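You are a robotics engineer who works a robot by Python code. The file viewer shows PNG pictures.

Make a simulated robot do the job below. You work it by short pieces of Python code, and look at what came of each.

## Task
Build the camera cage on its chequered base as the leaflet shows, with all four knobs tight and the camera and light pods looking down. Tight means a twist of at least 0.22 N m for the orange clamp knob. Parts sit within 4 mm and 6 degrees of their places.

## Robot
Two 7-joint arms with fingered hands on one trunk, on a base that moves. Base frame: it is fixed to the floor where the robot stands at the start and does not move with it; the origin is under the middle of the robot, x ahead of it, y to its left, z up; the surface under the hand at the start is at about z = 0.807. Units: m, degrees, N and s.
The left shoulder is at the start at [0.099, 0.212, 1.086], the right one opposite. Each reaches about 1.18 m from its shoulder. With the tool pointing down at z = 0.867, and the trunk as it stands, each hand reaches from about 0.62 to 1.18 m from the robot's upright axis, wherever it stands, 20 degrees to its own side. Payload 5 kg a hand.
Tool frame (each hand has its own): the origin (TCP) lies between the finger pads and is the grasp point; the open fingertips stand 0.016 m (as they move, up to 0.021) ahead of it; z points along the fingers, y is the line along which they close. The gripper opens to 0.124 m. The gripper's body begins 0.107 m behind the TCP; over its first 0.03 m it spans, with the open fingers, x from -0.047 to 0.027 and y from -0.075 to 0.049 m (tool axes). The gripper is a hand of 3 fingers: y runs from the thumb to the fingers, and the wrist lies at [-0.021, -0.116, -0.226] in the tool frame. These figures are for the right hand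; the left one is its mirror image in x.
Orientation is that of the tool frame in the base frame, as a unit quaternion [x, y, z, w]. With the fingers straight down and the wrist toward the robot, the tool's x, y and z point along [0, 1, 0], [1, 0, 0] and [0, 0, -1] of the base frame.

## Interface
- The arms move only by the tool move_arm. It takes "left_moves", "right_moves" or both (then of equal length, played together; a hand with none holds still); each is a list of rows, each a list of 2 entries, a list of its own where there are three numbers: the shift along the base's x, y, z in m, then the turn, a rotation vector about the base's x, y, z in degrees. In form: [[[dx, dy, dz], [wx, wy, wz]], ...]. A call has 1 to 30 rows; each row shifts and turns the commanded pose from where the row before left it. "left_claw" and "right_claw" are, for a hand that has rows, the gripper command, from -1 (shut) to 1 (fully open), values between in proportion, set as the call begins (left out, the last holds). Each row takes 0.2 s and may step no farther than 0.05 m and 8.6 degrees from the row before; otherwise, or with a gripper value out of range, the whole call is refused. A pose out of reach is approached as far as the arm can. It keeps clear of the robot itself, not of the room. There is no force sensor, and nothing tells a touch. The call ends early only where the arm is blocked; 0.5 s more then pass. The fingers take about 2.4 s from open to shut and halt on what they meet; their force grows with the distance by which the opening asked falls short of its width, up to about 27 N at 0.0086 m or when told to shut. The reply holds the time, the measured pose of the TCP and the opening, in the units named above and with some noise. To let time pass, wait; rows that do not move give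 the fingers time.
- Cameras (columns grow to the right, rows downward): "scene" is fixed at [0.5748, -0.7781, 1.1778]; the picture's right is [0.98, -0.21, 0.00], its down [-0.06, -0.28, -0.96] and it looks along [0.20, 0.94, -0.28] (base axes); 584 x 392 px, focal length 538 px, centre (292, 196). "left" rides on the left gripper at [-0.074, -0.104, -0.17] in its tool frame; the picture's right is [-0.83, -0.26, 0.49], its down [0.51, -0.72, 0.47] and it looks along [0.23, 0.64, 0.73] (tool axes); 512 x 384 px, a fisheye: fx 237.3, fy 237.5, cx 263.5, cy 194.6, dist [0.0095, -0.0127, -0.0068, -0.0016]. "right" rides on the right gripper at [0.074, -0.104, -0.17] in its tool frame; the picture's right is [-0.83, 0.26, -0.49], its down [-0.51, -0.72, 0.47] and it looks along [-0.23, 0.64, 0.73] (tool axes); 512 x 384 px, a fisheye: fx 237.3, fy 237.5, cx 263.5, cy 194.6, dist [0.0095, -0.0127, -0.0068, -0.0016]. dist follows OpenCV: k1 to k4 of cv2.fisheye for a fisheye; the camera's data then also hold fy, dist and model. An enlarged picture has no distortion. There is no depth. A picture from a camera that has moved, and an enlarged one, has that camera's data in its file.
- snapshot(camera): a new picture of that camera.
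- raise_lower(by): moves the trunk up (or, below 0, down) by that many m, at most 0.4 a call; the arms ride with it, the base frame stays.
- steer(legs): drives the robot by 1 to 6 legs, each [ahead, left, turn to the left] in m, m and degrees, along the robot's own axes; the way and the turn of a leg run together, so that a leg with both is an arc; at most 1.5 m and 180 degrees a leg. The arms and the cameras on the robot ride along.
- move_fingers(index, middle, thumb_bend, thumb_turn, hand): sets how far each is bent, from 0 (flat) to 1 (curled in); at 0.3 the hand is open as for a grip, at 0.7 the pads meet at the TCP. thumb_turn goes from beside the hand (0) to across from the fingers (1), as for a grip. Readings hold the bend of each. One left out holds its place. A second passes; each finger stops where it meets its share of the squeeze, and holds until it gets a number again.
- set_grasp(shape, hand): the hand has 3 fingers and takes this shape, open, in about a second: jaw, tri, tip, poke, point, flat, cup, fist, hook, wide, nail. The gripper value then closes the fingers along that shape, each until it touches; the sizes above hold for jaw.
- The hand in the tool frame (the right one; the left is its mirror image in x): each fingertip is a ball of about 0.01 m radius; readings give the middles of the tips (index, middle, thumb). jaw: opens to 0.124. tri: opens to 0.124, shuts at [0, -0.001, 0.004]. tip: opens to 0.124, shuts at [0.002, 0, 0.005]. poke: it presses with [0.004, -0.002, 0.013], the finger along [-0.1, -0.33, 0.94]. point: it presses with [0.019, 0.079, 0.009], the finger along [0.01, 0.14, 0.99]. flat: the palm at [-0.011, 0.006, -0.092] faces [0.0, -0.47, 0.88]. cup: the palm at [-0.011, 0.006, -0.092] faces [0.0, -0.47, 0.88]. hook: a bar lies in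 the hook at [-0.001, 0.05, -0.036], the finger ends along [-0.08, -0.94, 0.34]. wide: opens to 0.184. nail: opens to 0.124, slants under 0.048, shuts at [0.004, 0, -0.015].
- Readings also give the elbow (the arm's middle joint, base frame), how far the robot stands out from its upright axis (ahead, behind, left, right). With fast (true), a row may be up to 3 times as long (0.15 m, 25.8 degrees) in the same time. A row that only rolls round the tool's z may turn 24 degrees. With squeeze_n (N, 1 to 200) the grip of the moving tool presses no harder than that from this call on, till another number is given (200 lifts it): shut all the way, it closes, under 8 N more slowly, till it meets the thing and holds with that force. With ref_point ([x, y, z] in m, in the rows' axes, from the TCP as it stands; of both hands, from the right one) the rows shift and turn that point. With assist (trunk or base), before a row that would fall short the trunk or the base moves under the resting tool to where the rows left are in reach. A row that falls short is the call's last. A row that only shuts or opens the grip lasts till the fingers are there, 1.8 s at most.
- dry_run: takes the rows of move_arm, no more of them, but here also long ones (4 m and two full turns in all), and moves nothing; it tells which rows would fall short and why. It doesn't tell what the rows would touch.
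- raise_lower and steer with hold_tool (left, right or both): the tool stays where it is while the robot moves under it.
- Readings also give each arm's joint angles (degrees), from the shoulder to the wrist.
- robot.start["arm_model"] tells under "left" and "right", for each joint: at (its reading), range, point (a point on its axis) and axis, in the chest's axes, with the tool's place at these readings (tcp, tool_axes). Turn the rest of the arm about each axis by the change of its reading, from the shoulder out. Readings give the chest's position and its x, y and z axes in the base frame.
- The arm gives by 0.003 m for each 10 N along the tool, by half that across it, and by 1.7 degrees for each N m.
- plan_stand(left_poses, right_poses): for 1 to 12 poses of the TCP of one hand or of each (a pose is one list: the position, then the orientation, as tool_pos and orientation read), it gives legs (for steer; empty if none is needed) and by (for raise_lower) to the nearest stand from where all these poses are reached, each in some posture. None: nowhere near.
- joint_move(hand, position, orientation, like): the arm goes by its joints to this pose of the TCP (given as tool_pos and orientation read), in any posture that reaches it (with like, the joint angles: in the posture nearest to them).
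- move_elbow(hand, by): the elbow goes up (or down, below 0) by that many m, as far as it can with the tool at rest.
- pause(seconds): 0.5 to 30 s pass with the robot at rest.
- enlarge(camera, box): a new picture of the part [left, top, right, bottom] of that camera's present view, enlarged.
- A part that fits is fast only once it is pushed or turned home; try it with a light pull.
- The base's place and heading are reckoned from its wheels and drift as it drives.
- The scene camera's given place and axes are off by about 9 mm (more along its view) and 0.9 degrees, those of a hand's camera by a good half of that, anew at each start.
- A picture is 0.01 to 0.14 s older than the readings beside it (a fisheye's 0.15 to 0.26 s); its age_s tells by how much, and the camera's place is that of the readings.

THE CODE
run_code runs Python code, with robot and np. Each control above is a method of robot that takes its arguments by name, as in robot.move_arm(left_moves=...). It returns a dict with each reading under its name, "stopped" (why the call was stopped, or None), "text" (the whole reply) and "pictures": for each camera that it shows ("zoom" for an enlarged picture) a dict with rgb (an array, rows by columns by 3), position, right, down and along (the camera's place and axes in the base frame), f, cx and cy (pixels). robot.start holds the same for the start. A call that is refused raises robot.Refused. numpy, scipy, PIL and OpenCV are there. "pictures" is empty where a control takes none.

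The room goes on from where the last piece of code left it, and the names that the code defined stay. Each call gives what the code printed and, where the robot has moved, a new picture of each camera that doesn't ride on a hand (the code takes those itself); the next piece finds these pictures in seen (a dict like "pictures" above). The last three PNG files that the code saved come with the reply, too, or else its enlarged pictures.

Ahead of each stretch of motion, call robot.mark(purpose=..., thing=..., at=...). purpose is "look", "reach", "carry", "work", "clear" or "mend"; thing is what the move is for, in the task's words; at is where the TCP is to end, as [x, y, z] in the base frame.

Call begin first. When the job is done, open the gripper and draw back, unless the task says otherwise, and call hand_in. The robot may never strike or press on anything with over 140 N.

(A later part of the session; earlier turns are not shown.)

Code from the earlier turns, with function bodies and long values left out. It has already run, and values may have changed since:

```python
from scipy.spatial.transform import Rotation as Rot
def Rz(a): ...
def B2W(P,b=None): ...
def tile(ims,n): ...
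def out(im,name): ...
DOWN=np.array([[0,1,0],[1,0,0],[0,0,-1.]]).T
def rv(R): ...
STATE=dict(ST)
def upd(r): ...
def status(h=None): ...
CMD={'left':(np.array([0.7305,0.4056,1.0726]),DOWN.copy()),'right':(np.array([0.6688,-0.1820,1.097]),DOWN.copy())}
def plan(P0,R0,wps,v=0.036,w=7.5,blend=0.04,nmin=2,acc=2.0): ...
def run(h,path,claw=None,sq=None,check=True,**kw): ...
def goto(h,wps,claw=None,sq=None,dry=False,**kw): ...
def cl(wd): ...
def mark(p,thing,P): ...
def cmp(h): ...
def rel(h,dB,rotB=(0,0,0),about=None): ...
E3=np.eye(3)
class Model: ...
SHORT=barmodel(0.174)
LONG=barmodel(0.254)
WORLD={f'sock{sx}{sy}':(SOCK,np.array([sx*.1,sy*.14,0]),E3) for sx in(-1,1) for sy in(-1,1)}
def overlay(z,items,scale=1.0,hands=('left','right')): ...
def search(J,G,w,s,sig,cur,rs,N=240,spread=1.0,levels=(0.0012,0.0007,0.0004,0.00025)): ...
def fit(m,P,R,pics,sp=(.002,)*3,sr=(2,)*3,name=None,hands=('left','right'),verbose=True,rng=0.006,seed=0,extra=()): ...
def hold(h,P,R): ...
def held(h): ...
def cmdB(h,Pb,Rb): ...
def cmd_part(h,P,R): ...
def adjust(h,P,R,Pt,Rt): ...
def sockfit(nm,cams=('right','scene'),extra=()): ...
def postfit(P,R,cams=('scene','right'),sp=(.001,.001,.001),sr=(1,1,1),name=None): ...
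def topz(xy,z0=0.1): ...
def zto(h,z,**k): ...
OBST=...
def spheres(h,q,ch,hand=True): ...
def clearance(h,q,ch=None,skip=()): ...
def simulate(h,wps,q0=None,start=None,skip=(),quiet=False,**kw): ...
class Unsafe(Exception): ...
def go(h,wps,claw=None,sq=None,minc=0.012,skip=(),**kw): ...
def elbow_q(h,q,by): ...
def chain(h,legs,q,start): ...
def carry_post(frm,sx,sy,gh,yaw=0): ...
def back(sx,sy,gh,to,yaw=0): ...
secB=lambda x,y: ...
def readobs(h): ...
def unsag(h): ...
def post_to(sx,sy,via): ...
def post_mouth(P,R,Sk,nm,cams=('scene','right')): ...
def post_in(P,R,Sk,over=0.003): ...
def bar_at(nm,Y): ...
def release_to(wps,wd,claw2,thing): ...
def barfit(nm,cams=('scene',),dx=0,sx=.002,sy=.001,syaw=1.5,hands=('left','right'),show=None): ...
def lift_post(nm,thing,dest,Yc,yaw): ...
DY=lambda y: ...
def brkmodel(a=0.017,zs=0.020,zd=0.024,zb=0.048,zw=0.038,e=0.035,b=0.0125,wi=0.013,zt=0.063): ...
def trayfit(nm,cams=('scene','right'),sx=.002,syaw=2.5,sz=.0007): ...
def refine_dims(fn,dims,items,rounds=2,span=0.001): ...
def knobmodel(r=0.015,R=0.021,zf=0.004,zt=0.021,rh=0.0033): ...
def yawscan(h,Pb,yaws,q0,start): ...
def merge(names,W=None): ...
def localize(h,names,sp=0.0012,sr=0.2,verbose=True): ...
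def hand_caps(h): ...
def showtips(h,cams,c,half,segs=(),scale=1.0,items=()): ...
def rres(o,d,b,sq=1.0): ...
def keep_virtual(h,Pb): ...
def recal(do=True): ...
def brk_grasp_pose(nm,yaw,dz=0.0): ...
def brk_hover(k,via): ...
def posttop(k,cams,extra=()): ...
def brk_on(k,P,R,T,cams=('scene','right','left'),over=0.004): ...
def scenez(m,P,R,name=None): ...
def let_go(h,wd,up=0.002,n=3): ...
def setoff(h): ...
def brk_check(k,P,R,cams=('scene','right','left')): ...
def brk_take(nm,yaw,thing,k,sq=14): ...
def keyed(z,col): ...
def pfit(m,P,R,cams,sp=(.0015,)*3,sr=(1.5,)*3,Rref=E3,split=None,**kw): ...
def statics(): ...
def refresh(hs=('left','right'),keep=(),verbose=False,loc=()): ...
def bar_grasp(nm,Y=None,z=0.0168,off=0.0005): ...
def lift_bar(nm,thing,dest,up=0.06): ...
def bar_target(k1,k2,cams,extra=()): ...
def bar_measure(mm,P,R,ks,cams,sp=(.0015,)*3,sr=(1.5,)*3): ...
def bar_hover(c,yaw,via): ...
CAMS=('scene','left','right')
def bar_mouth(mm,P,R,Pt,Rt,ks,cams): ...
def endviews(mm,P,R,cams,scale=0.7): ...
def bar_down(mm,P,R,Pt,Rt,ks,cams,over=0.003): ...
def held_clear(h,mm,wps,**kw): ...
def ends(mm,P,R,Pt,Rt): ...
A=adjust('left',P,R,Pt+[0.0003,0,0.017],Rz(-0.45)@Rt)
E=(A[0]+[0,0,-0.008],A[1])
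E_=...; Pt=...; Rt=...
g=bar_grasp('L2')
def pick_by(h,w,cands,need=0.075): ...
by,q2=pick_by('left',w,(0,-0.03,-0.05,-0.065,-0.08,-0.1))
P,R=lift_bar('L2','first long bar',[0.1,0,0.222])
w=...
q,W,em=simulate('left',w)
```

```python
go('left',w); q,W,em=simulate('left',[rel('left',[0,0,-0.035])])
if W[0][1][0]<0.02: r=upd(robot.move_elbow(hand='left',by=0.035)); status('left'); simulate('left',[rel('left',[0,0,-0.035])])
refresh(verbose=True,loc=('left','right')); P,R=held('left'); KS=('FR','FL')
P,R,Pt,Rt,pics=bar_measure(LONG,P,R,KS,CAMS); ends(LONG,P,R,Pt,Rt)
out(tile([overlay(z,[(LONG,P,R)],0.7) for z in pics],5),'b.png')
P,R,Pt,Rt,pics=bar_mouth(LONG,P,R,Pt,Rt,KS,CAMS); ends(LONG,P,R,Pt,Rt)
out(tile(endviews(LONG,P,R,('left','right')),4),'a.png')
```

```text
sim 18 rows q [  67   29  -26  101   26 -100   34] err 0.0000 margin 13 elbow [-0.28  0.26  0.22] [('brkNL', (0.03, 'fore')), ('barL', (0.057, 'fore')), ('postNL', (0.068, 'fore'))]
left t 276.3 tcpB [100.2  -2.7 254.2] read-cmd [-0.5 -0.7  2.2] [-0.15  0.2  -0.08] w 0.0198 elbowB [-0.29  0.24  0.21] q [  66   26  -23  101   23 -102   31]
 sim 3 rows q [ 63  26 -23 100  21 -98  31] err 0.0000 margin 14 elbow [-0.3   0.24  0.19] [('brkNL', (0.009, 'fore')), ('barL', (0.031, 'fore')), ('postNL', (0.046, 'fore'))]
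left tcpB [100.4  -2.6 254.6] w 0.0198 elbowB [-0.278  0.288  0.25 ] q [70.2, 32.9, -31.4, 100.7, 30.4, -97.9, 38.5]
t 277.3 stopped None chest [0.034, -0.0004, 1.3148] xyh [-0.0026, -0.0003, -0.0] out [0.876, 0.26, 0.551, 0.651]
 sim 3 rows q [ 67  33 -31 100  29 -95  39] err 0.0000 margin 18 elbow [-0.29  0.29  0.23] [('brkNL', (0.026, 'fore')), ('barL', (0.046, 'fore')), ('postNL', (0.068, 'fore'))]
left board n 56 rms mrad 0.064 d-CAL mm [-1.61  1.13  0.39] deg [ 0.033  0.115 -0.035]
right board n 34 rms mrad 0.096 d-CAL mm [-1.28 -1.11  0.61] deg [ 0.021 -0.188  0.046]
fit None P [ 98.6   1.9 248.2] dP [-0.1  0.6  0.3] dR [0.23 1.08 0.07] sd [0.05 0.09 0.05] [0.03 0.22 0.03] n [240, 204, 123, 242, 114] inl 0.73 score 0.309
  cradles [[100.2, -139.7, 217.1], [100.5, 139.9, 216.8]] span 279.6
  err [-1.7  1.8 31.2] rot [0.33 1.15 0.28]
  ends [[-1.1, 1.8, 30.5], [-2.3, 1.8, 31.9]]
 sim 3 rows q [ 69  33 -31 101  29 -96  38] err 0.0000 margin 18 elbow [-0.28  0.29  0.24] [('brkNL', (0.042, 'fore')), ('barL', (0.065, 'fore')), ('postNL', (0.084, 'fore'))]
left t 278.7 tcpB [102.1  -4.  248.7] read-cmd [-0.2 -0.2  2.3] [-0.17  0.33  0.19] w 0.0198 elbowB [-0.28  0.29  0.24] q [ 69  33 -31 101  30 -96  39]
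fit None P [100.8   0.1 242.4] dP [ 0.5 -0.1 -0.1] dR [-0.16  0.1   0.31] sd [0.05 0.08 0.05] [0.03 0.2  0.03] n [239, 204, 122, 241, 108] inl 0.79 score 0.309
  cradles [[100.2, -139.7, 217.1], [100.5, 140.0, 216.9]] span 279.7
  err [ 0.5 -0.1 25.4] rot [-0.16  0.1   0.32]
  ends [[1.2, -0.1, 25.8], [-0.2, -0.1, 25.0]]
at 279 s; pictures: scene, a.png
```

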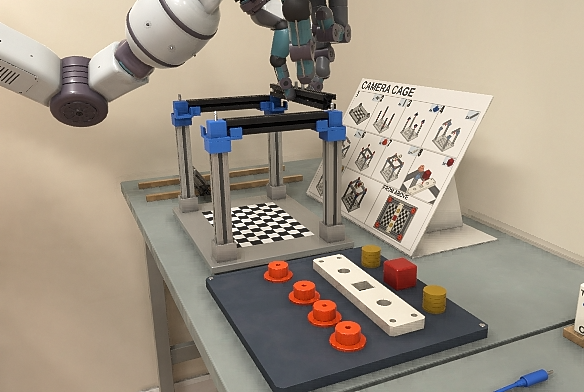

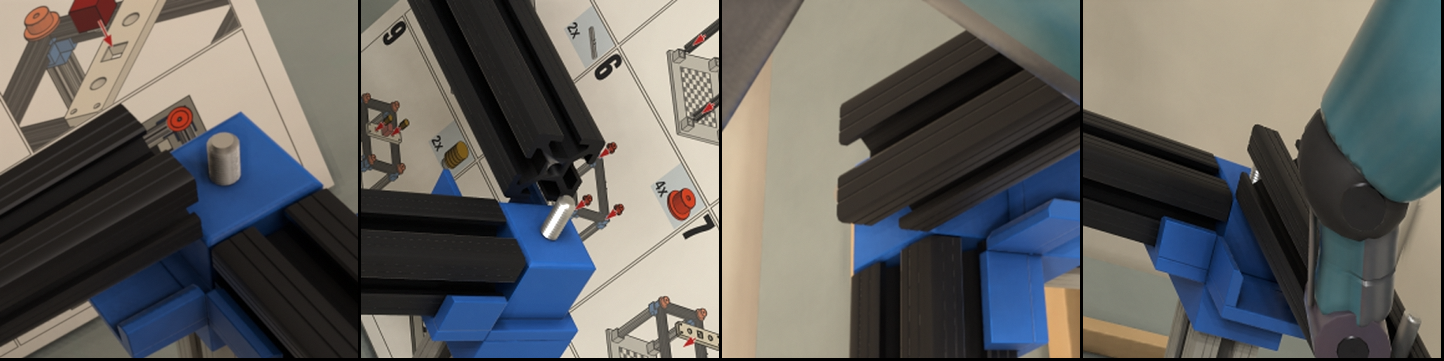

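```python
def bar_stages(mm,P,R,Pt,Rt,ks,cams,stages=(0.016,0.009,-0.003)):
    for hgt in stages:
        e=P-Pt; w=rv(R@Rt.T); Rg=Rot.from_rotvec(w*[0.2,0.2,0.35]).as_matrix()@Rt
        A=adjust('left',P,R,Pt+[e[0]*0.2,e[1]*0.2,e[2]-0.001],Rg); E=(A[0]+[0,0,hgt-(e[2]-0.001)],A[1])
        run('left',plan(*CMD['left'],[A],v=0.003,nmin=1)+plan(*A,[E],v=0.004)); refresh(loc=('left','right'))
        P,R,Pt,Rt,pics=bar_measure(mm,Pt+[0,0,max(hgt,0.0003)],Rt,ks,cams,sp=(.001,.001,.002),sr=(1.2,1.2,1.0)); E_=ends(mm,P,R,Pt,Rt)
        if E_[:,2].max()>max(hgt,0)+0.0025: print('HUNG UP'); return P,R,Pt,Rt,False
    return P,R,Pt,Rt,True
P,R,Pt,Rt,ok=bar_stages(LONG,P,R,Pt,Rt,KS,CAMS)
out(tile(endviews(LONG,P,R,('left','right')),4),'a.png')
```

```text
left t 280.5 tcpB [102.4  -4.1 237.5] read-cmd [ 0.5 -0.4  0.5] [ 0.26  0.27 -0.08] w 0.0197 elbowB [-0.28  0.29  0.24] q [ 69  33 -32 101  29 -96  38]
fit None P [100.5   0.5 233. ] dP [0.2 0.3 0. ] dR [0.44 0.2  0.13] sd [0.07 0.14 0.07] [0.04 0.25 0.04] n [242, 205, 124, 221, 95] inl 0.67 score 0.256
  cradles [[100.5, -139.4, 216.9], [100.1, 139.3, 217.1]] span 278.7
  err [ 0.2  0.5 16. ] rot [ 0.44  0.2  -0.01]
  ends [[0.2, 0.5, 15.1], [0.3, 0.5, 17.0]]
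left t 282.1 tcpB [100.   -3.8 230.7] read-cmd [-1.7  0.3  0.8] [-0.07  0.17  0.07] w 0.0197 elbowB [-0.29  0.29  0.24] q [ 68  33 -31 101  29 -94  39]
fit None P [101.   -1.  225.3] dP [ 0.7 -1.  -0.7] dR [-0.6   0.01 -0.38] sd [0.07 0.1  0.07] [0.04 0.26 0.04] n [178, 199, 122, 217, 85] inl 0.71 score 0.275
  cradles [[100.2, -140.6, 217.1], [100.7, 139.4, 217.0]] span 280.0
  err [ 0.6 -0.4  8.3] rot [-0.6   0.01 -0.19]
  ends [[0.2, -0.4, 9.6], [1.0, -0.4, 7.0]]
left t 284.0 tcpB [100.   -3.7 222.8] read-cmd [-1.2  0.1  4.2] [-0.07 -0.03 -0.21] w 0.0198 elbowB [-0.29  0.29  0.23] q [ 67  33 -32 101  28 -94  39]
fit None P [ 99.7  -0.6 217.3] dP [-0.8  0.  -0. ] dR [-0.02 -0.2  -0.01] sd [0.07 0.13 0.07] [0.05 0.26 0.05] n [190, 195, 108, 195, 83] inl 0.72 score 0.269
  cradles [[99.8, -139.9, 217.1], [100.5, 140.0, 216.8]] span 279.9
  err [-0.5 -0.6  0.3] rot [-0.02 -0.2   0.03]
  ends [[-0.4, -0.6, 0.4], [-0.5, -0.6, 0.3]]
at 284 s; pictures: scene, a.png
```

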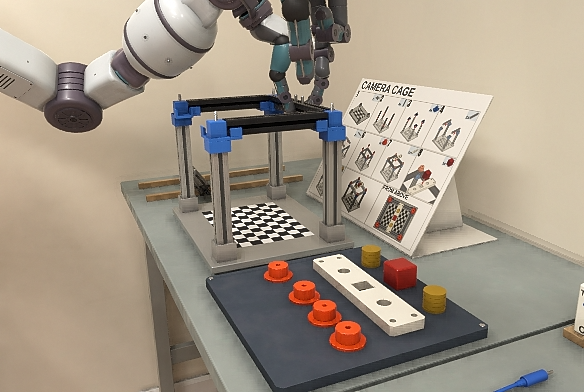

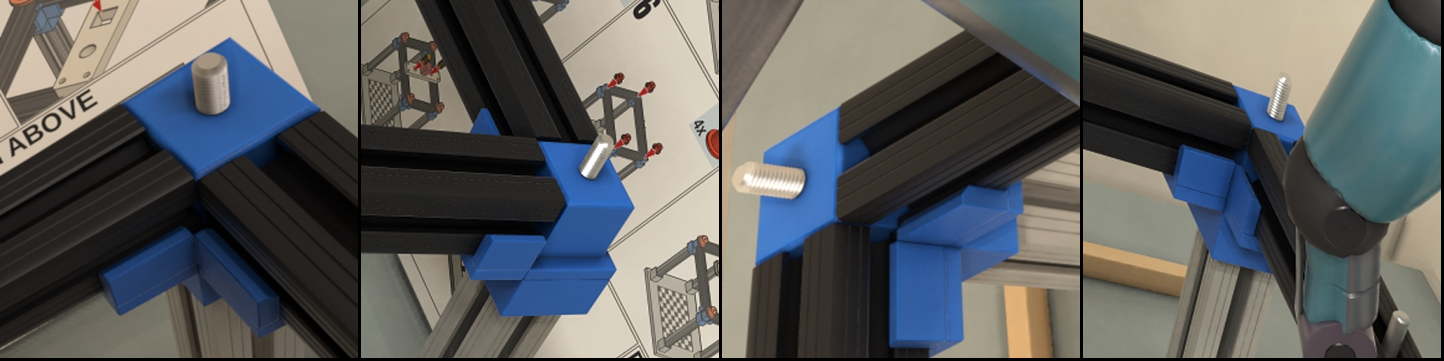

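```python
status()
print(list(WORLD.keys()))
```

```text
left tcpB [100.   -3.6 222.8] w 0.0198 elbowB [-0.293  0.291  0.23 ] q [66.9, 33.3, -31.6, 101.2, 28.4, -93.8, 38.8]
right tcpB [ -37.6 -371.7  319.4] w 0.0381 elbowB [-0.465 -0.719  0.501] q [112.1, 52.2, -86.2, 101.2, 96.4, -58.1, -6.8]
t 284.5 stopped None chest [0.0334, -0.0007, 1.314] xyh [-0.0026, -0.0003, -0.0] out [0.876, 0.26, 0.553, 0.651]
['sock-1-1', 'sock-11', 'sock1-1', 'sock11', 'L1', 'postFR', 'postNR', 'postFL', 'postNL', 'knob0', 'knob1', 'knob2', 'knob3', 'brkFL', 'brkFR', 'brkNL', 'brkNR', 'barR', 'barL']
at 284 s; pictures: none, as the robot has not moved
```

```python
print({k:(np.round(v[1]*1000,1),round(float(np.degrees(rv(v[2]))[2]),2)) for k,v in WORLD.items()})
```

```text
{'sock-1-1': (array([-100., -140.,    0.]), 0.0), 'sock-11': (array([-100.,  140.,    0.]), 0.0), 'sock1-1': (array([ 100., -140.,    0.]), 0.0), 'sock11': (array([100., 140.,   0.]), 0.0), 'L1': (array([-45.2, 351.2,  12.2]), 1.07), 'postFR': (array([ 100., -140.,  100.]), 0.0), 'postNR': (array([-100., -140.,  100.]), 0.0), 'postFL': (array([100., 140., 100.]), 0.0), 'postNL': (array([-100.,  140.,  100.]), 0.0), 'knob0': (array([ -43.9, -244.8,   -0.6]), 0.02), 'knob1': (array([ -35.7, -325. ,   -0.5]), 0.01), 'knob2': (array([ -34.7, -388.3,   -0.5]), 0.0), 'knob3': (array([ -33. , -448.9,   -0.6]), 0.0), 'brkFL': (array([100.3, 139.8, 182.1]), -90.29), 'brkFR': (array([  99.7, -140. ,  182.3]), -178.71), 'brkNL': (array([-99.7, 140. , 182.3]), -0.31), 'brkNR': (array([ -99.3, -139.8,  182.3]), 89.63), 'barR': (array([   0. , -140. ,  217.3]), -90.0), 'barL': (array([  0. , 139.7, 217.3]), -90.0)}
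at 284 s; pictures: none, as the robot has not moved
```

```python
WORLD['barF']=(LONG,np.array([0.1,0,0.2173]),E3)
up=cmdB('left',np.array([0.1,-0.004,0.28]),DOWN)
mark('clear','long bar',up[0])
let_go('left',0.044)
go('left',[(CMD['left'][0]+[0,0,0.058],CMD['left'][1])],skip=('barF',),v=0.025)
refresh(loc=('left','right'))
P,R,pics=pfit(LONG,WORLD['barF'][1],E3,CAMS,name='barF',split=2,sp=(.001,)*3,sr=(1,)*3)
out(tile([overlay(z,[(LONG,P,R)],0.8) for z in pics],3),'a.png')
g=bar_grasp('L1'); hov=(g[0]+[0,0,0.04],g[1])
w=[cmdB('left',np.array([0.06,0.17,0.29]),DOWN),cmdB('left',np.array([-0.02,0.33,0.24]),DOWN),hov]
for by in (0,-0.02,-0.04,-0.06,-0.08,-0.1):
    q=elbow_q('left',STATE['left_joint angles'],by); print(by,np.round(q),clearance('left',q)[:2]); simulate('left',w,q0=q,skip=('L1',))
```

```text
left t 285.5 tcpB [100.3  -2.6 221.2] read-cmd [-0.9  1.2  0.6] [-0.06  0.13 -0.21] w 0.0326 elbowB [-0.29  0.29  0.23] q [ 67  33 -32 101  28 -94  39]
 sim 4 rows q [ 72  33 -32 101  31 -98  39] err 0.0000 margin 17 elbow [-0.27  0.29  0.26] [('brkNL', (0.034, 'fore')), ('barL', (0.054, 'fore')), ('postNL', (0.075, 'fore'))]
left t 286.8 tcpB [100.3  -3.5 280.9] read-cmd [-1.   0.3  2.3] [-0.07 -0.03 -0.21] w 0.0433 elbowB [-0.27  0.28  0.26] q [ 71  33 -30 102  30 -99  38]
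fit barF P [ 99.6  -1.1 217.4] dP [-0.4 -1.1  0.1] dR [0.05 0.16 0.  ] sd [0.06 0.11 0.04] [0.03 0.19 0.04] n [178, 199, 213, 112, 232, 208] inl 0.80 score 0.284
  rot err [0.05 0.16 0.  ]
0 [ 71.  33. -30. 102.  30. -99.  38.] [(np.float64(0.059), 'brkNL', 'fore'), (np.float64(0.084), 'barL', 'fore')]
 sim 17 rows q [ 14  50  12 109  41 -70  19] err 0.0000 margin 16 elbow [-0.58  0.47  0.19] [('wall', (-0.025, 'elbow')), ('brkNL', (0.064, 'fore')), ('barL', (0.088, 'fore'))]
-0.02 [  69.   29.  -26.  102.   27. -101.   34.] [(np.float64(0.043), 'brkNL', 'fore'), (np.float64(0.072), 'barL', 'fore')]
 sim 17 rows q [ 17  42  16 109  37 -76  12] err 0.0000 margin 14 elbow [-0.58  0.42  0.14] [('wall', (0.012, 'elbow')), ('brkNL', (0.049, 'fore')), ('barL', (0.075, 'fore'))]
-0.04 [  67.   25.  -21.  102.   22. -103.   30.] [(np.float64(0.03), 'brkNL', 'fore'), (np.float64(0.062), 'barL', 'fore')]
 sim 17 rows q [ 20  35  21 109  33 -80   5] err 0.0000 margin 12 elbow [-0.57  0.37  0.11] [('brkNL', (0.035, 'fore')), ('wall', (0.05, 'elbow')), ('barL', (0.064, 'fore'))]
-0.06 [  65.   20.  -16.  102.   17. -105.   24.] [(np.float64(0.022), 'brkNL', 'fore'), (np.float64(0.053), 'barL', 'fore')]
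 sim 17 rows q [ 24  27  25 109  29 -85  -3] err 0.0000 margin 9 elbow [-0.55  0.32  0.08] [('brkNL', (0.024, 'fore')), ('barL', (0.055, 'fore')), ('postNL', (0.056, 'fore'))]
-0.08 [  64.   13.   -9.  102.    9. -106.   17.] [(np.float64(0.018), 'brkNL', 'fore'), (np.float64(0.05), 'postNL', 'fore')]
 sim 17 rows q [ 29  19  30 109  23 -89 -11] err 0.0000 margin 6 elbow [-0.53  0.26  0.06] [('brkNL', (0.019, 'fore')), ('postNL', (0.049, 'fore')), ('barL', (0.051, 'fore'))]
-0.1 [  63.    3.    1.  102.   -3. -107.    4.] [(np.float64(0.039), 'brkNL', 'fore'), (np.float64(0.077), 'barL', 'fore')]
 sim 17 rows q [ 36   9  38 109  14 -93 -24] err 0.0000 margin 3 elbow [-0.48  0.17  0.05] [('brkNL', (0.021, 'fore')), ('postNL', (0.056, 'fore')), ('barL', (0.056, 'fore'))]
at 287 s; pictures: scene, a.png
```

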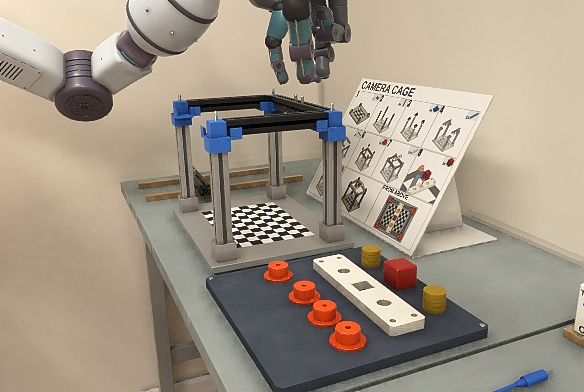

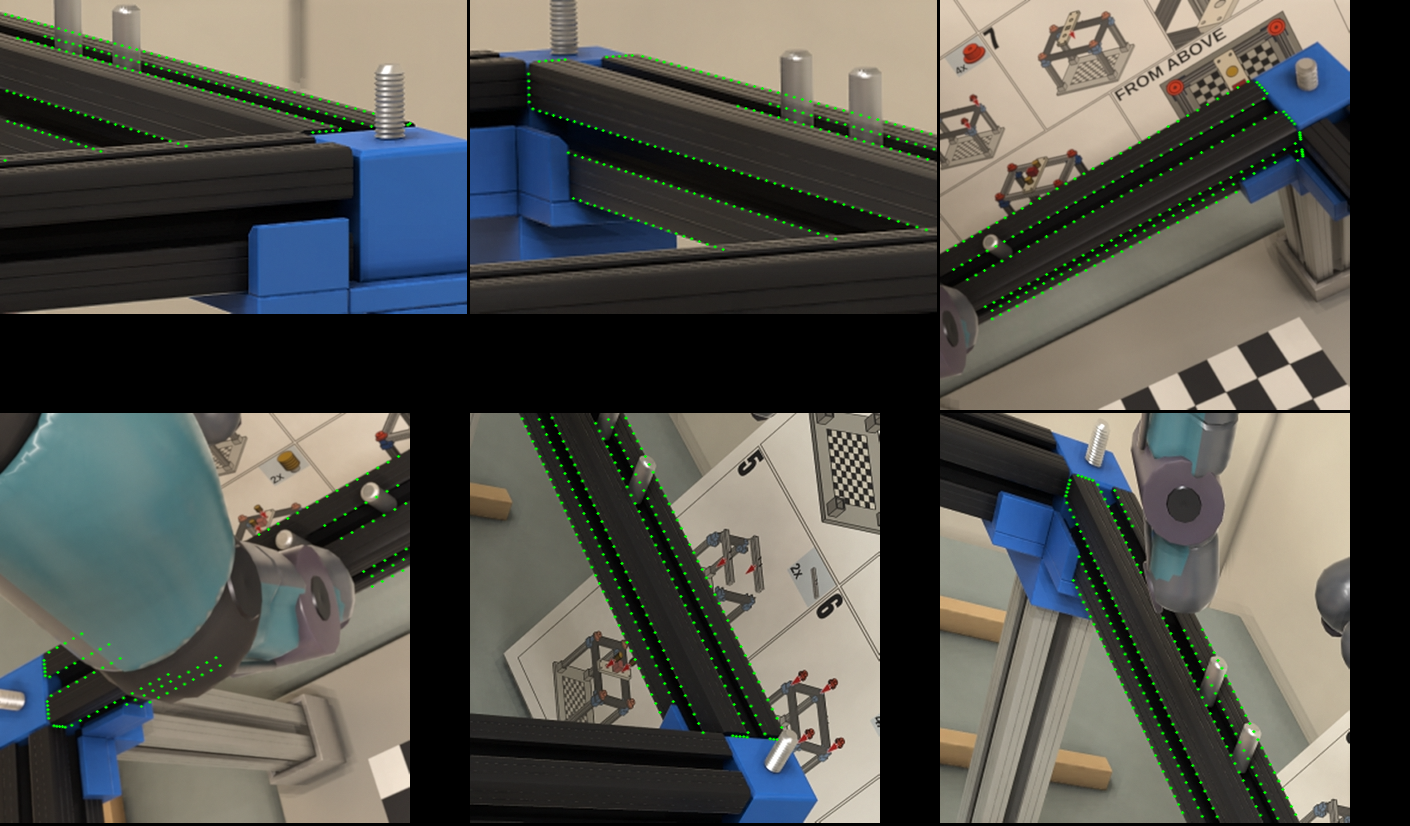

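```python
WORLD['barF']=(LONG,P,E3)
mark('reach','long bar',g[0])
mid=cmdB('left',np.array([0.0,0.24,0.295]),DOWN)
go('left',[mid],claw=cl(.04))
w=[cmdB('left',np.array([-0.035,0.34,0.24]),DOWN),hov]
for by in (0,-0.02,-0.04,-0.06,-0.08,-0.1):
    q=elbow_q('left',STATE['left_joint angles'],by); print(by,np.round(q),clearance('left',q)[:2]); simulate('left',w,q0=q,skip=('L1',))
```

```text
sim 9 rows q [ 49  56  -5 115  48 -95  31] err 0.0000 margin 16 elbow [-0.42  0.46  0.27] [('wall', (0.006, 'elbow')), ('brkNL', (0.064, 'fore')), ('barL', (0.088, 'fore'))]
Traceback (most recent call last):
  File "code119", line 4, in <module>
    go('left',[mid],claw=cl(.04))
    ~~^^^^^^^^^^^^^^^^^^^^^^^^^^^
  File "code49", line 14, in go
    if any(d<(0.035 if n=='wall' else minc) for n,(d,p) in W): raise Unsafe(str(W[:3]))
                                                               ^^^^^^^^^^^^^^^^^^^^^^^^
Unsafe: [('wall', (0.006, 'elbow')), ('brkNL', (0.064, 'fore')), ('barL', (0.088, 'fore'))]
at 287 s; pictures: none, as the robot has not moved
```

```python
mid0=cmdB('left',np.array([0.075,0.06,0.315]),DOWN)
q1,W,em=simulate('left',[mid0])
w=[cmdB('left',np.array([0.03,0.22,0.315]),DOWN),cmdB('left',np.array([-0.03,0.345,0.25]),DOWN),hov]
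for by in (-0.04,-0.06,-0.08,-0.1):
    q=elbow_q('left',q1,by); print(by,np.round(q),clearance('left',q)[:2]); simulate('left',w,q0=q,start=mid0,skip=('L1',))
print('---here')
for by in (-0.04,-0.05,-0.06):
    q=elbow_q('left',STATE['left_joint angles'],by); print(by,np.round(q),clearance('left',q)[:2]); simulate('left',[mid0]+w,q0=q,skip=('L1',))
```

```text
sim 4 rows q [  71   39  -26  106   36 -102   38] err 0.0000 margin 13 elbow [-0.29  0.33  0.27] [('brkNL', (0.066, 'fore')), ('barL', (0.09, 'fore')), ('postNL', (0.105, 'fore'))]
-0.04 [  67.   31.  -17.  106.   28. -107.   30.] [(np.float64(0.074), 'brkNL', 'fore'), (np.float64(0.1), 'barL', 'fore')]
 sim 16 rows q [ 21  33  22 109  32 -81   3] err 0.0000 margin 8 elbow [-0.56  0.36  0.1 ] [('wall', (0.05, 'elbow')), ('brkNL', (0.08, 'fore')), ('postNL', (0.102, 'hand'))]
-0.06 [  65.   26.  -12.  106.   23. -109.   25.] [(np.float64(0.054), 'brkNL', 'fore'), (np.float64(0.085), 'barL', 'fore')]
 sim 16 rows q [ 25  26  26 109  28 -85  -4] err 0.0000 margin 6 elbow [-0.55  0.31  0.07] [('brkNL', (0.061, 'fore')), ('wall', (0.09, 'elbow')), ('barL', (0.09, 'fore'))]
-0.08 [  64.   20.   -7.  106.   16. -111.   18.] [(np.float64(0.037), 'brkNL', 'fore'), (np.float64(0.07), 'barL', 'fore')]
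 sim 16 rows q [ 28  19  30 109  23 -89 -11] err 0.0000 margin 3 elbow [-0.53  0.26  0.06] [('brkNL', (0.042, 'fore')), ('postNL', (0.074, 'fore')), ('barL', (0.075, 'fore'))]
-0.1 [  64.    7.    4.  106.    0. -113.    3.] [(np.float64(0.031), 'brkNL', 'fore'), (np.float64(0.065), 'postNL', 'fore')]
 sim 16 rows q [ 35  10  37 109  16 -93 -22] err 0.0054 margin 0 elbow [-0.49  0.18  0.05] [('brkNL', (0.032, 'fore')), ('postNL', (0.063, 'fore')), ('barL', (0.067, 'fore'))]
---here
-0.04 [  67.   25.  -21.  102.   22. -103.   30.] [(np.float64(0.03), 'brkNL', 'fore'), (np.float64(0.062), 'barL', 'fore')]
 sim 18 rows q [ 21  32  22 109  32 -82   3] err 0.0000 margin 8 elbow [-0.56  0.36  0.1 ] [('brkNL', (0.036, 'fore')), ('wall', (0.053, 'elbow')), ('barL', (0.067, 'fore'))]
-0.05 [  66.   23.  -18.  102.   20. -104.   27.] [(np.float64(0.025), 'brkNL', 'fore'), (np.float64(0.057), 'barL', 'fore')]
 sim 18 rows q [ 23  28  24 109  30 -84  -1] err 0.0000 margin 7 elbow [-0.55  0.33  0.08] [('brkNL', (0.029, 'fore')), ('barL', (0.061, 'fore')), ('postNL', (0.064, 'fore'))]
-0.06 [  65.   20.  -16.  102.   17. -105.   24.] [(np.float64(0.022), 'brkNL', 'fore'), (np.float64(0.053), 'barL', 'fore')]
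 sim 18 rows q [ 25  25  27 109  27 -86  -5] err 0.0000 margin 5 elbow [-0.54  0.3   0.07] [('brkNL', (0.025, 'fore')), ('barL', (0.058, 'fore')), ('postNL', (0.059, 'fore'))]
at 287 s; pictures: none, as the robot has not moved
```

```python
mark('reach','long bar',g[0])
go('left',[mid0],claw=cl(.038))
upd(robot.move_elbow(hand='left',by=-0.06)); status('left')
go('left',w,skip=('L1',))
refresh(['left'],loc=('left',)); cmp('left')
pc=barfit('L1',cams=('scene','left'),show='a.png')
```

```text
sim 4 rows q [  71   39  -26  106   36 -102   38] err 0.0000 margin 13 elbow [-0.29  0.33  0.27] [('brkNL', (0.066, 'fore')), ('barL', (0.09, 'fore')), ('postNL', (0.105, 'fore'))]
left t 288.5 tcpB [ 74.2  58.5 316.2] read-cmd [-0.9 -0.7  2.3] [ 0.18 -0.15  0.09] w 0.0359 elbowB [-0.29  0.33  0.27] q [  70   38  -26  106   35 -102   38]
left tcpB [ 76.   58.6 314.4] w 0.036 elbowB [-0.286  0.256  0.217] q [65.8, 27.2, -13.4, 106.0, 23.7, -108.6, 26.1]
t 289.8 stopped None chest [0.0335, -0.0002, 1.3144] xyh [-0.0026, -0.0003, -0.0] out [0.848, 0.26, 0.51, 0.651]
 sim 16 rows q [ 24  27  25 109  29 -85  -2] err 0.0000 margin 6 elbow [-0.55  0.32  0.08] [('brkNL', (0.065, 'fore')), ('wall', (0.083, 'elbow')), ('barL', (0.093, 'fore'))]
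left t 293.4 tcpB [-43.9 347.7  58.2] read-cmd [0.6 0.3 2.5] [ 0.12  0.1  -0.08] w 0.036 elbowB [-0.57  0.41  0.13] q [ 18  40  18 109  36 -77  10]
left true tcpB [-43.7 347.9  57.5] true-cmd [0.8 0.6 1.7] [ 0.18  0.03 -0.06]
fit L1 P [-39.8 352.7  12.2] dP [5.4 1.6 0. ] dR [ 0.01 -0.   -2.47] sd [0.11 0.28 0.13] [0.04 0.1  0.05] n [221, 295] inl 0.68 score 0.220
  yaw -1.41
at 294 s; pictures: scene, a.png
```

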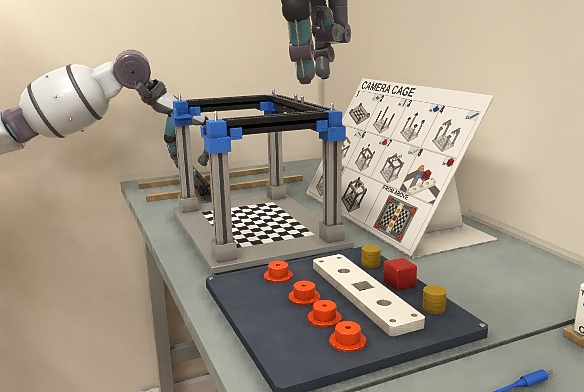

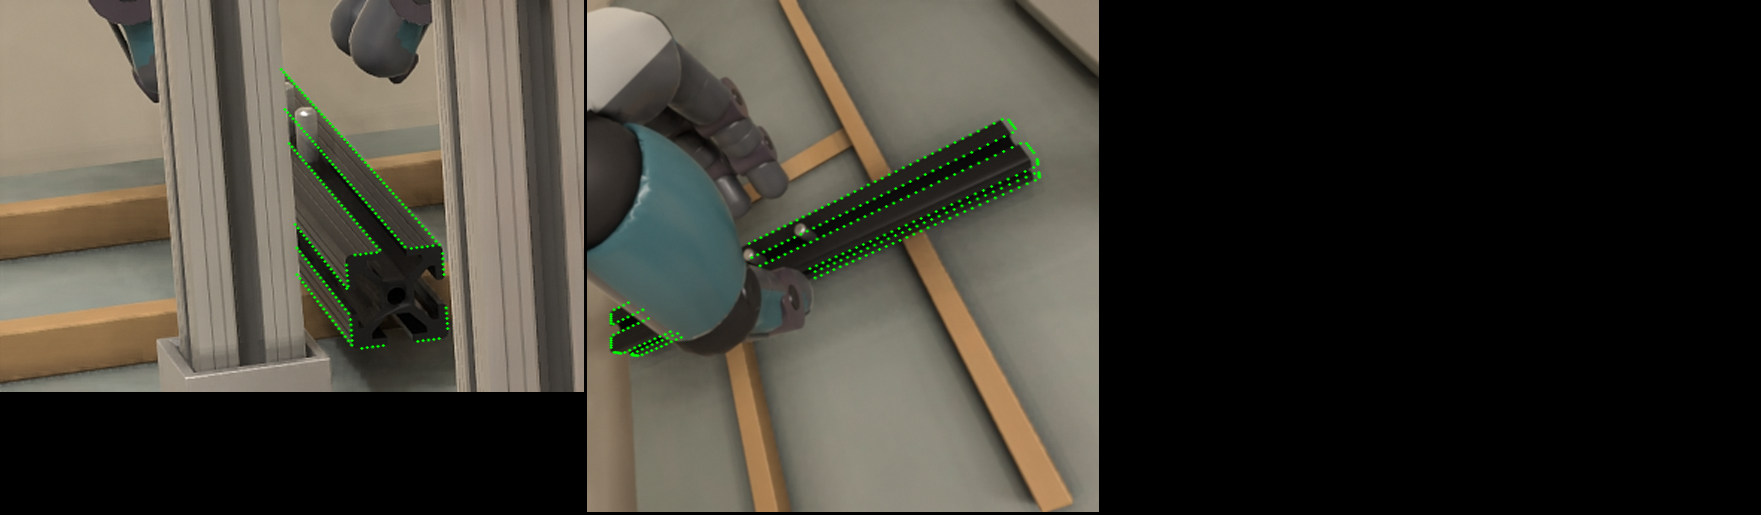

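```python
print(clearance('left',STATE['left_joint angles'])[:3], OBST[0] if OBST else None, [o[0] for o in OBST])
pc=barfit('L1',cams=('scene','left'))
g=bar_grasp('L1')
for by in (0,-0.02,-0.04,-0.06):
    q=elbow_q('left',STATE['left_joint angles'],by); print(by,np.round(q),clearance('left',q)[:2]); simulate('left',[g],q0=q,skip=('L1',))
```

```text
[(np.float64(0.063), 'wall', 'elbow'), (np.float64(0.092), 'brkNL', 'hand'), (np.float64(0.097), 'L1', 'hand')] ('table', array([ 0.1   , -0.3   , -0.0325]), array([0.3 , 0.78, 0.02]), array([[1., 0., 0.],
       [0., 1., 0.],
       [0., 0., 1.]])) ['table', 'wall', 'backwall', 'plate', 'tray', 'leaflet']
fit L1 P [-39.7 352.9  12.1] dP [ 0.2  0.2 -0.1] dR [ 0.01 -0.01  0.01] sd [0.12 0.31 0.14] [0.04 0.1  0.05] n [224, 295] inl 0.63 score 0.237
  yaw -1.4
0 [ 18.  40.  18. 109.  36. -77.  10.] [(np.float64(0.063), 'wall', 'elbow'), (np.float64(0.092), 'brkNL', 'hand')]
 sim 3 rows q [ 17  38  17 105  37 -72   5] err 0.0000 margin 36 elbow [-0.58  0.4   0.12] [('wall', (0.065, 'elbow')), ('table', (0.093, 'hand')), ('brkNL', (0.094, 'hand'))]
-0.02 [ 20.  35.  20. 109.  34. -80.   6.] [(np.float64(0.091), 'wall', 'elbow'), (np.float64(0.092), 'brkNL', 'hand')]
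 sim 3 rows q [ 19  34  19 105  35 -75   1] err 0.0000 margin 36 elbow [-0.58  0.37  0.1 ] [('wall', (0.093, 'elbow')), ('table', (0.093, 'hand')), ('brkNL', (0.094, 'hand'))]
-0.04 [ 22.  31.  23. 109.  31. -83.   1.] [(np.float64(0.092), 'brkNL', 'hand'), (np.float64(0.097), 'L1', 'hand')]
 sim 3 rows q [ 21  29  22 105  32 -78  -3] err 0.0000 margin 33 elbow [-0.57  0.34  0.08] [('table', (0.093, 'hand')), ('brkNL', (0.094, 'hand')), ('postNL', (0.102, 'hand'))]
-0.06 [ 25.  25.  26. 109.  27. -86.  -5.] [(np.float64(0.092), 'brkNL', 'hand'), (np.float64(0.097), 'L1', 'hand')]
 sim 3 rows q [ 24  24  26 105  29 -81  -9] err 0.0000 margin 30 elbow [-0.56  0.3   0.07] [('table', (0.093, 'hand')), ('brkNL', (0.094, 'hand')), ('postNL', (0.102, 'hand'))]
at 294 s; pictures: 1713_zoom.png, 1714_zoom.png
```

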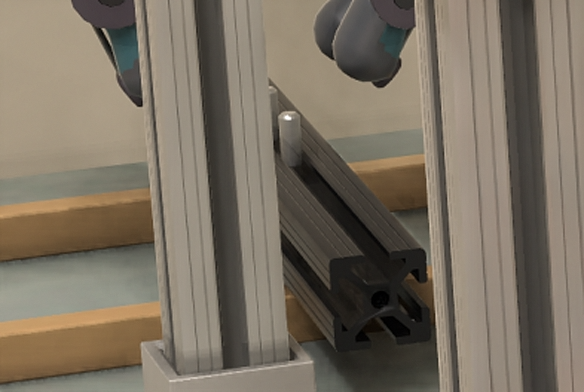

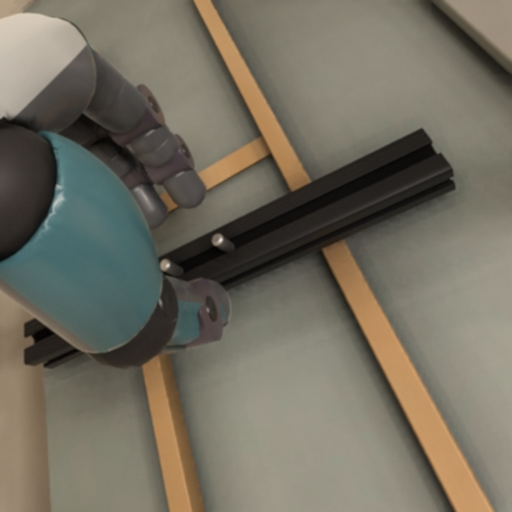

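```python
mark('reach','long bar',g[0])
go('left',[(g[0]+[0,0,0.025],g[1]),g],claw=cl(.034),skip=('L1',),v=0.02)
P,R=lift_bar('L1','long bar',np.array([-0.1,0,0.2173]))
```

```text
sim 4 rows q [ 17  38  17 105  37 -72   5] err 0.0000 margin 36 elbow [-0.58  0.4   0.12] [('wall', (0.064, 'elbow')), ('table', (0.093, 'hand')), ('brkNL', (0.095, 'hand'))]
left t 295.0 tcpB [-38.7 349.4  16.2] read-cmd [1.3 0.1 1.1] [-0.13  0.22  0.04] w 0.035 elbowB [-0.58  0.4   0.12] q [ 18  39  16 105  37 -72   6]
left t 296.4 tcpB [-38.8 349.3  16.5] read-cmd [ 1.3 -0.   1.4] [-0.06  0.13  0.04] w 0.0198 elbowB [-0.58  0.4   0.12] q [ 18  38  16 105  37 -72   6]
[[-0.0083, 0.0189, 0.0054], [0.0152, 0.0198, 0.0047], [0.0001, -0.0213, 0.0027]]
left t 297.7 tcpB [-41.3 350.   75. ] read-cmd [-1.2  0.6 -0.1] [0.02 0.05 0.2 ] w 0.0191 elbowB [-0.57  0.42  0.14] q [ 20  41  18 109  39 -78   8]
left true tcpB [-39.8 350.1  75.3] true-cmd [0.3 0.8 0.2] [-0.01  0.05  0.1 ]
fit None P [-41.  355.7  69.8] dP [-1.3  2.8 -2.4] dR [-1.3   0.11  0.74] sd [0.07 0.1  0.1 ] [0.05 0.31 0.04] n [200, 125, 208] inl 0.75 score 0.307
[-1.3061  0.0895 -0.6606]
[ 0.0056 -0.0014  0.0055] [[-0.0083, 0.0189, 0.0054], [0.0152, 0.0198, 0.0047], [0.0001, -0.0213, 0.0027]]
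at 298 s; pictures: scene, a.png
```

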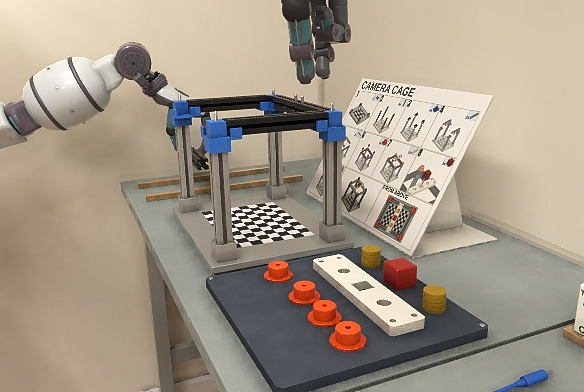

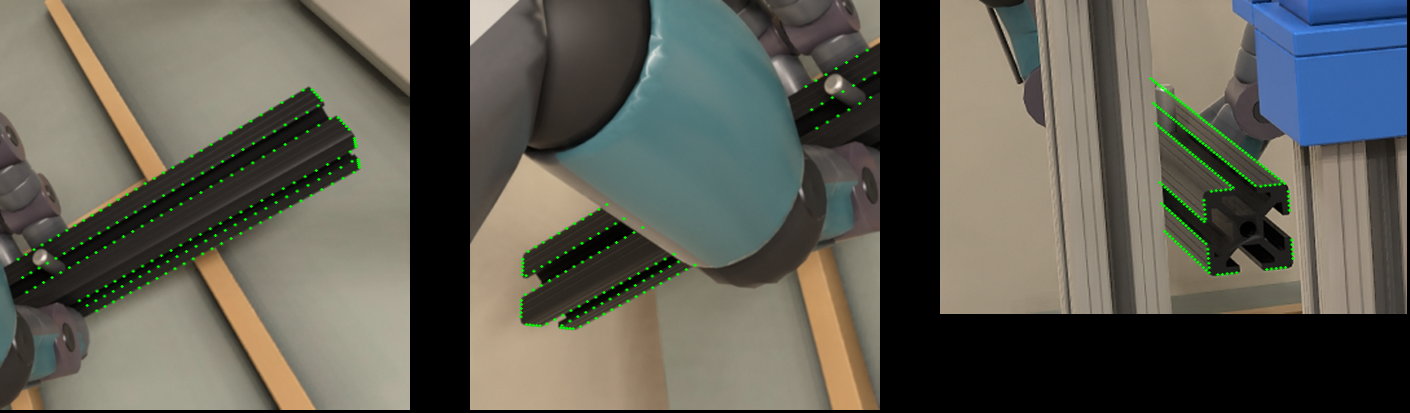

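```python
KS=('NR','NL')
Pt=np.array([-0.0996,0,0.2173]); Rt=E3
w=[cmd_part('left',np.array([-0.045,0.345,0.285]),E3),cmd_part('left',np.array([-0.0996,0.0,0.285]),E3),cmd_part('left',np.array([-0.0996,0,0.249]),E3)]
held_clear('left',LONG,w)
for by in (0,-0.02,-0.04,-0.06,-0.08):
    q=elbow_q('left',STATE['left_joint angles'],by); print(by,np.round(q),clearance('left',q)[:2]); simulate('left',w,q0=q)
```

```text
held clear (np.float64(0.0086), 'barR', array([-0.1 , -0.01,  0.25]))
0 [ 20.  41.  18. 109.  39. -78.   8.] [(np.float64(0.052), 'wall', 'elbow'), (np.float64(0.1), 'brkNL', 'hand')]
 sim 19 rows q [  60   40  -31  131   33 -111   54] err 0.0000 margin 1 elbow [-0.34  0.35  0.22] [('wall', (-0.002, 'elbow')), ('brkNL', (0.1, 'hand')), ('brkNR', (0.112, 'hand'))]
-0.02 [ 21.  37.  20. 109.  37. -81.   4.] [(np.float64(0.078), 'wall', 'elbow'), (np.float64(0.1), 'brkNL', 'hand')]
 sim 19 rows q [  58   38  -29  131   31 -113   52] err 0.0000 margin 0 elbow [-0.34  0.34  0.21] [('wall', (0.019, 'elbow')), ('brkNL', (0.1, 'hand')), ('brkNR', (0.112, 'hand'))]
-0.04 [ 23.  33.  23. 109.  34. -84.  -0.] [(np.float64(0.1), 'brkNL', 'hand'), (np.float64(0.106), 'wall', 'fore')]
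 sim 19 rows q [  58   38  -28  131   31 -113   52] err 0.0009 margin 0 elbow [-0.34  0.34  0.21] [('wall', (0.044, 'elbow')), ('brkNL', (0.1, 'hand')), ('brkNR', (0.112, 'hand'))]
-0.06 [ 26.  27.  26. 109.  31. -87.  -6.] [(np.float64(0.1), 'brkNL', 'hand'), (np.float64(0.115), 'postNL', 'hand')]
 sim 19 rows q [  58   38  -28  131   31 -113   52] err 0.0009 margin 0 elbow [-0.34  0.34  0.21] [('wall', (0.078, 'elbow')), ('brkNL', (0.1, 'hand')), ('brkNR', (0.112, 'hand'))]
-0.08 [ 31.  20.  31. 109.  25. -92. -14.] [(np.float64(0.1), 'brkNL', 'hand'), (np.float64(0.115), 'postNL', 'hand')]
 sim 19 rows q [  58   38  -28  131   31 -113   52] err 0.0009 margin 0 elbow [-0.34  0.34  0.21] [('brkNL', (0.1, 'hand')), ('brkNR', (0.112, 'hand')), ('barL', (0.117, 'hand'))]
at 298 s; pictures: none, as the robot has not moved
```

```python
w=[cmd_part('left',np.array([-0.035,0.33,0.272]),E3),cmd_part('left',np.array([-0.04,0.02,0.272]),E3),cmd_part('left',np.array([-0.085,0.0,0.258]),E3),cmd_part('left',np.array([-0.0996,0,0.249]),E3)]
held_clear('left',LONG,w)
for by in (-0.04,-0.05,-0.06,-0.08):
    q=elbow_q('left',STATE['left_joint angles'],by); print(by,np.round(q),clearance('left',q)[:2]); q2,_,_=simulate('left',w,q0=q)
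    
q3,_,_=simulate('left',[cmd_part('left',Pt,E3)],q0=q2,start=w[-1])
print(robot.start['arm_model']['left'] if False else [j['range'] for j in robot.start['arm_model']['left']['joints']] if 'joints' in robot.start['arm_model']['left'] else robot.start['arm_model']['left'].keys())
print(goto('left',w,dry=True))
```

```text
held clear (np.float64(0.0086), 'barR', array([-0.1 , -0.01,  0.25]))
-0.04 [ 23.  33.  23. 109.  34. -84.  -0.] [(np.float64(0.1), 'brkNL', 'hand'), (np.float64(0.106), 'wall', 'fore')]
 sim 18 rows q [  56   34  -25  131   27 -115   47] err 0.0007 margin 0 elbow [-0.35  0.31  0.18] [('wall', (0.057, 'elbow')), ('brkNL', (0.085, 'fore')), ('barL', (0.112, 'hand'))]
-0.05 [ 25.  30.  24. 109.  33. -86.  -3.] [(np.float64(0.1), 'brkNL', 'hand'), (np.float64(0.114), 'wall', 'fore')]
 sim 18 rows q [  56   34  -25  131   27 -115   47] err 0.0019 margin 0 elbow [-0.35  0.31  0.18] [('wall', (0.072, 'elbow')), ('brkNL', (0.082, 'fore')), ('barL', (0.112, 'hand'))]
-0.06 [ 26.  27.  26. 109.  31. -87.  -6.] [(np.float64(0.1), 'brkNL', 'hand'), (np.float64(0.115), 'postNL', 'hand')]
 sim 18 rows q [  56   34  -25  131   27 -115   47] err 0.0025 margin 0 elbow [-0.35  0.31  0.18] [('brkNL', (0.078, 'fore')), ('wall', (0.091, 'elbow')), ('barL', (0.11, 'fore'))]
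-0.08 [ 31.  20.  31. 109.  25. -92. -14.] [(np.float64(0.1), 'brkNL', 'hand'), (np.float64(0.115), 'postNL', 'hand')]
 sim 18 rows q [  56   34  -25  131   27 -115   47] err 0.0031 margin 0 elbow [-0.35  0.31  0.18] [('brkNL', (0.077, 'fore')), ('barL', (0.109, 'fore')), ('postNL', (0.112, 'fore'))]
 sim 3 rows q [  52   34  -24  131   24 -112   46] err 0.0000 margin 1 elbow [-0.37  0.31  0.16] [('brkNR', (0.091, 'hand')), ('brkNL', (0.099, 'fore')), ('barR', (0.118, 'hand'))]
dict_keys(['at', 'range', 'point', 'axis', 'slides', 'tcp', 'tool_axes'])
18 rows; every row is in reach
 model: q [  59.   39.  -29.  131.   32. -112.   53.] max err 0.0000 min margin 3 elbow Ymax 0.46 end [-0.34  0.34  0.21]
True
at 298 s; pictures: scene
```

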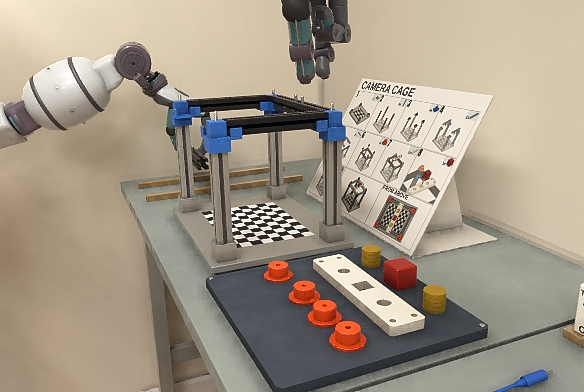

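```python
mark('carry','long bar',cmd_part('left',Pt,E3)[0])
upd(robot.move_elbow(hand='left',by=-0.06)); status('left')
q2,W,em=simulate('left',w)
assert dict(W).get('wall',(1,))[0]>0.07
go('left',w)
refresh(loc=('left','right')); cmp('left')
P,R=held('left'); print(np.round(P*1000,1),np.degrees(rv(R)))
P,R,Pt,Rt,pics=bar_measure(LONG,P,R,KS,CAMS)
out(tile([overlay(z,[(LONG,P,R)],0.8) for z in pics],3),'a.png')
```

```text
left tcpB [-41.4 350.1  76. ] w 0.0191 elbowB [-0.535  0.32   0.08 ] q [26.2, 27.0, 26.2, 108.6, 30.2, -87.5, -6.0]
t 299.6 stopped None chest [0.0319, -0.0007, 1.3146] xyh [-0.0026, -0.0003, -0.0] out [0.792, 0.26, 0.624, 0.65]
 sim 18 rows q [  56   34  -25  131   27 -115   47] err 0.0026 margin 0 elbow [-0.35  0.31  0.18] [('brkNL', (0.078, 'fore')), ('wall', (0.095, 'elbow')), ('barL', (0.11, 'fore'))]
 sim 18 rows q [  56   34  -25  131   27 -115   47] err 0.0026 margin 0 elbow [-0.35  0.31  0.18] [('brkNL', (0.078, 'fore')), ('wall', (0.095, 'elbow')), ('barL', (0.11, 'fore'))]
left t 303.6 tcpB [-99.5  -6.5 255.4] read-cmd [-0.9 -0.   1.2] [-0.09 -0.06 -0.14] w 0.019 elbowB [-0.33  0.39  0.28] q [  67   48  -41  132   39 -106   62]
left true tcpB [-98.7  -5.1 255.6] true-cmd [-0.1  1.4  1.4] [ 0.   -0.02  0.07]
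[-100.     0.6  250.2] [ 0.0181 -0.0745 -0.0349]
fit None P [-100.5    0.6  250.8] dP [-0.5 -0.1  0.6] dR [ 0.51 -0.06  0.46] sd [0.05 0.1  0.06] [0.03 0.19 0.03] n [206, 200, 126, 196, 176] inl 0.77 score 0.291
  cradles [[-100.0, -139.8, 217.2], [-99.8, 140.0, 216.9]] span 279.8
  err [-0.6  0.4 33.7] rot [ 0.53 -0.14  0.46]
at 304 s; pictures: scene, a.png
```

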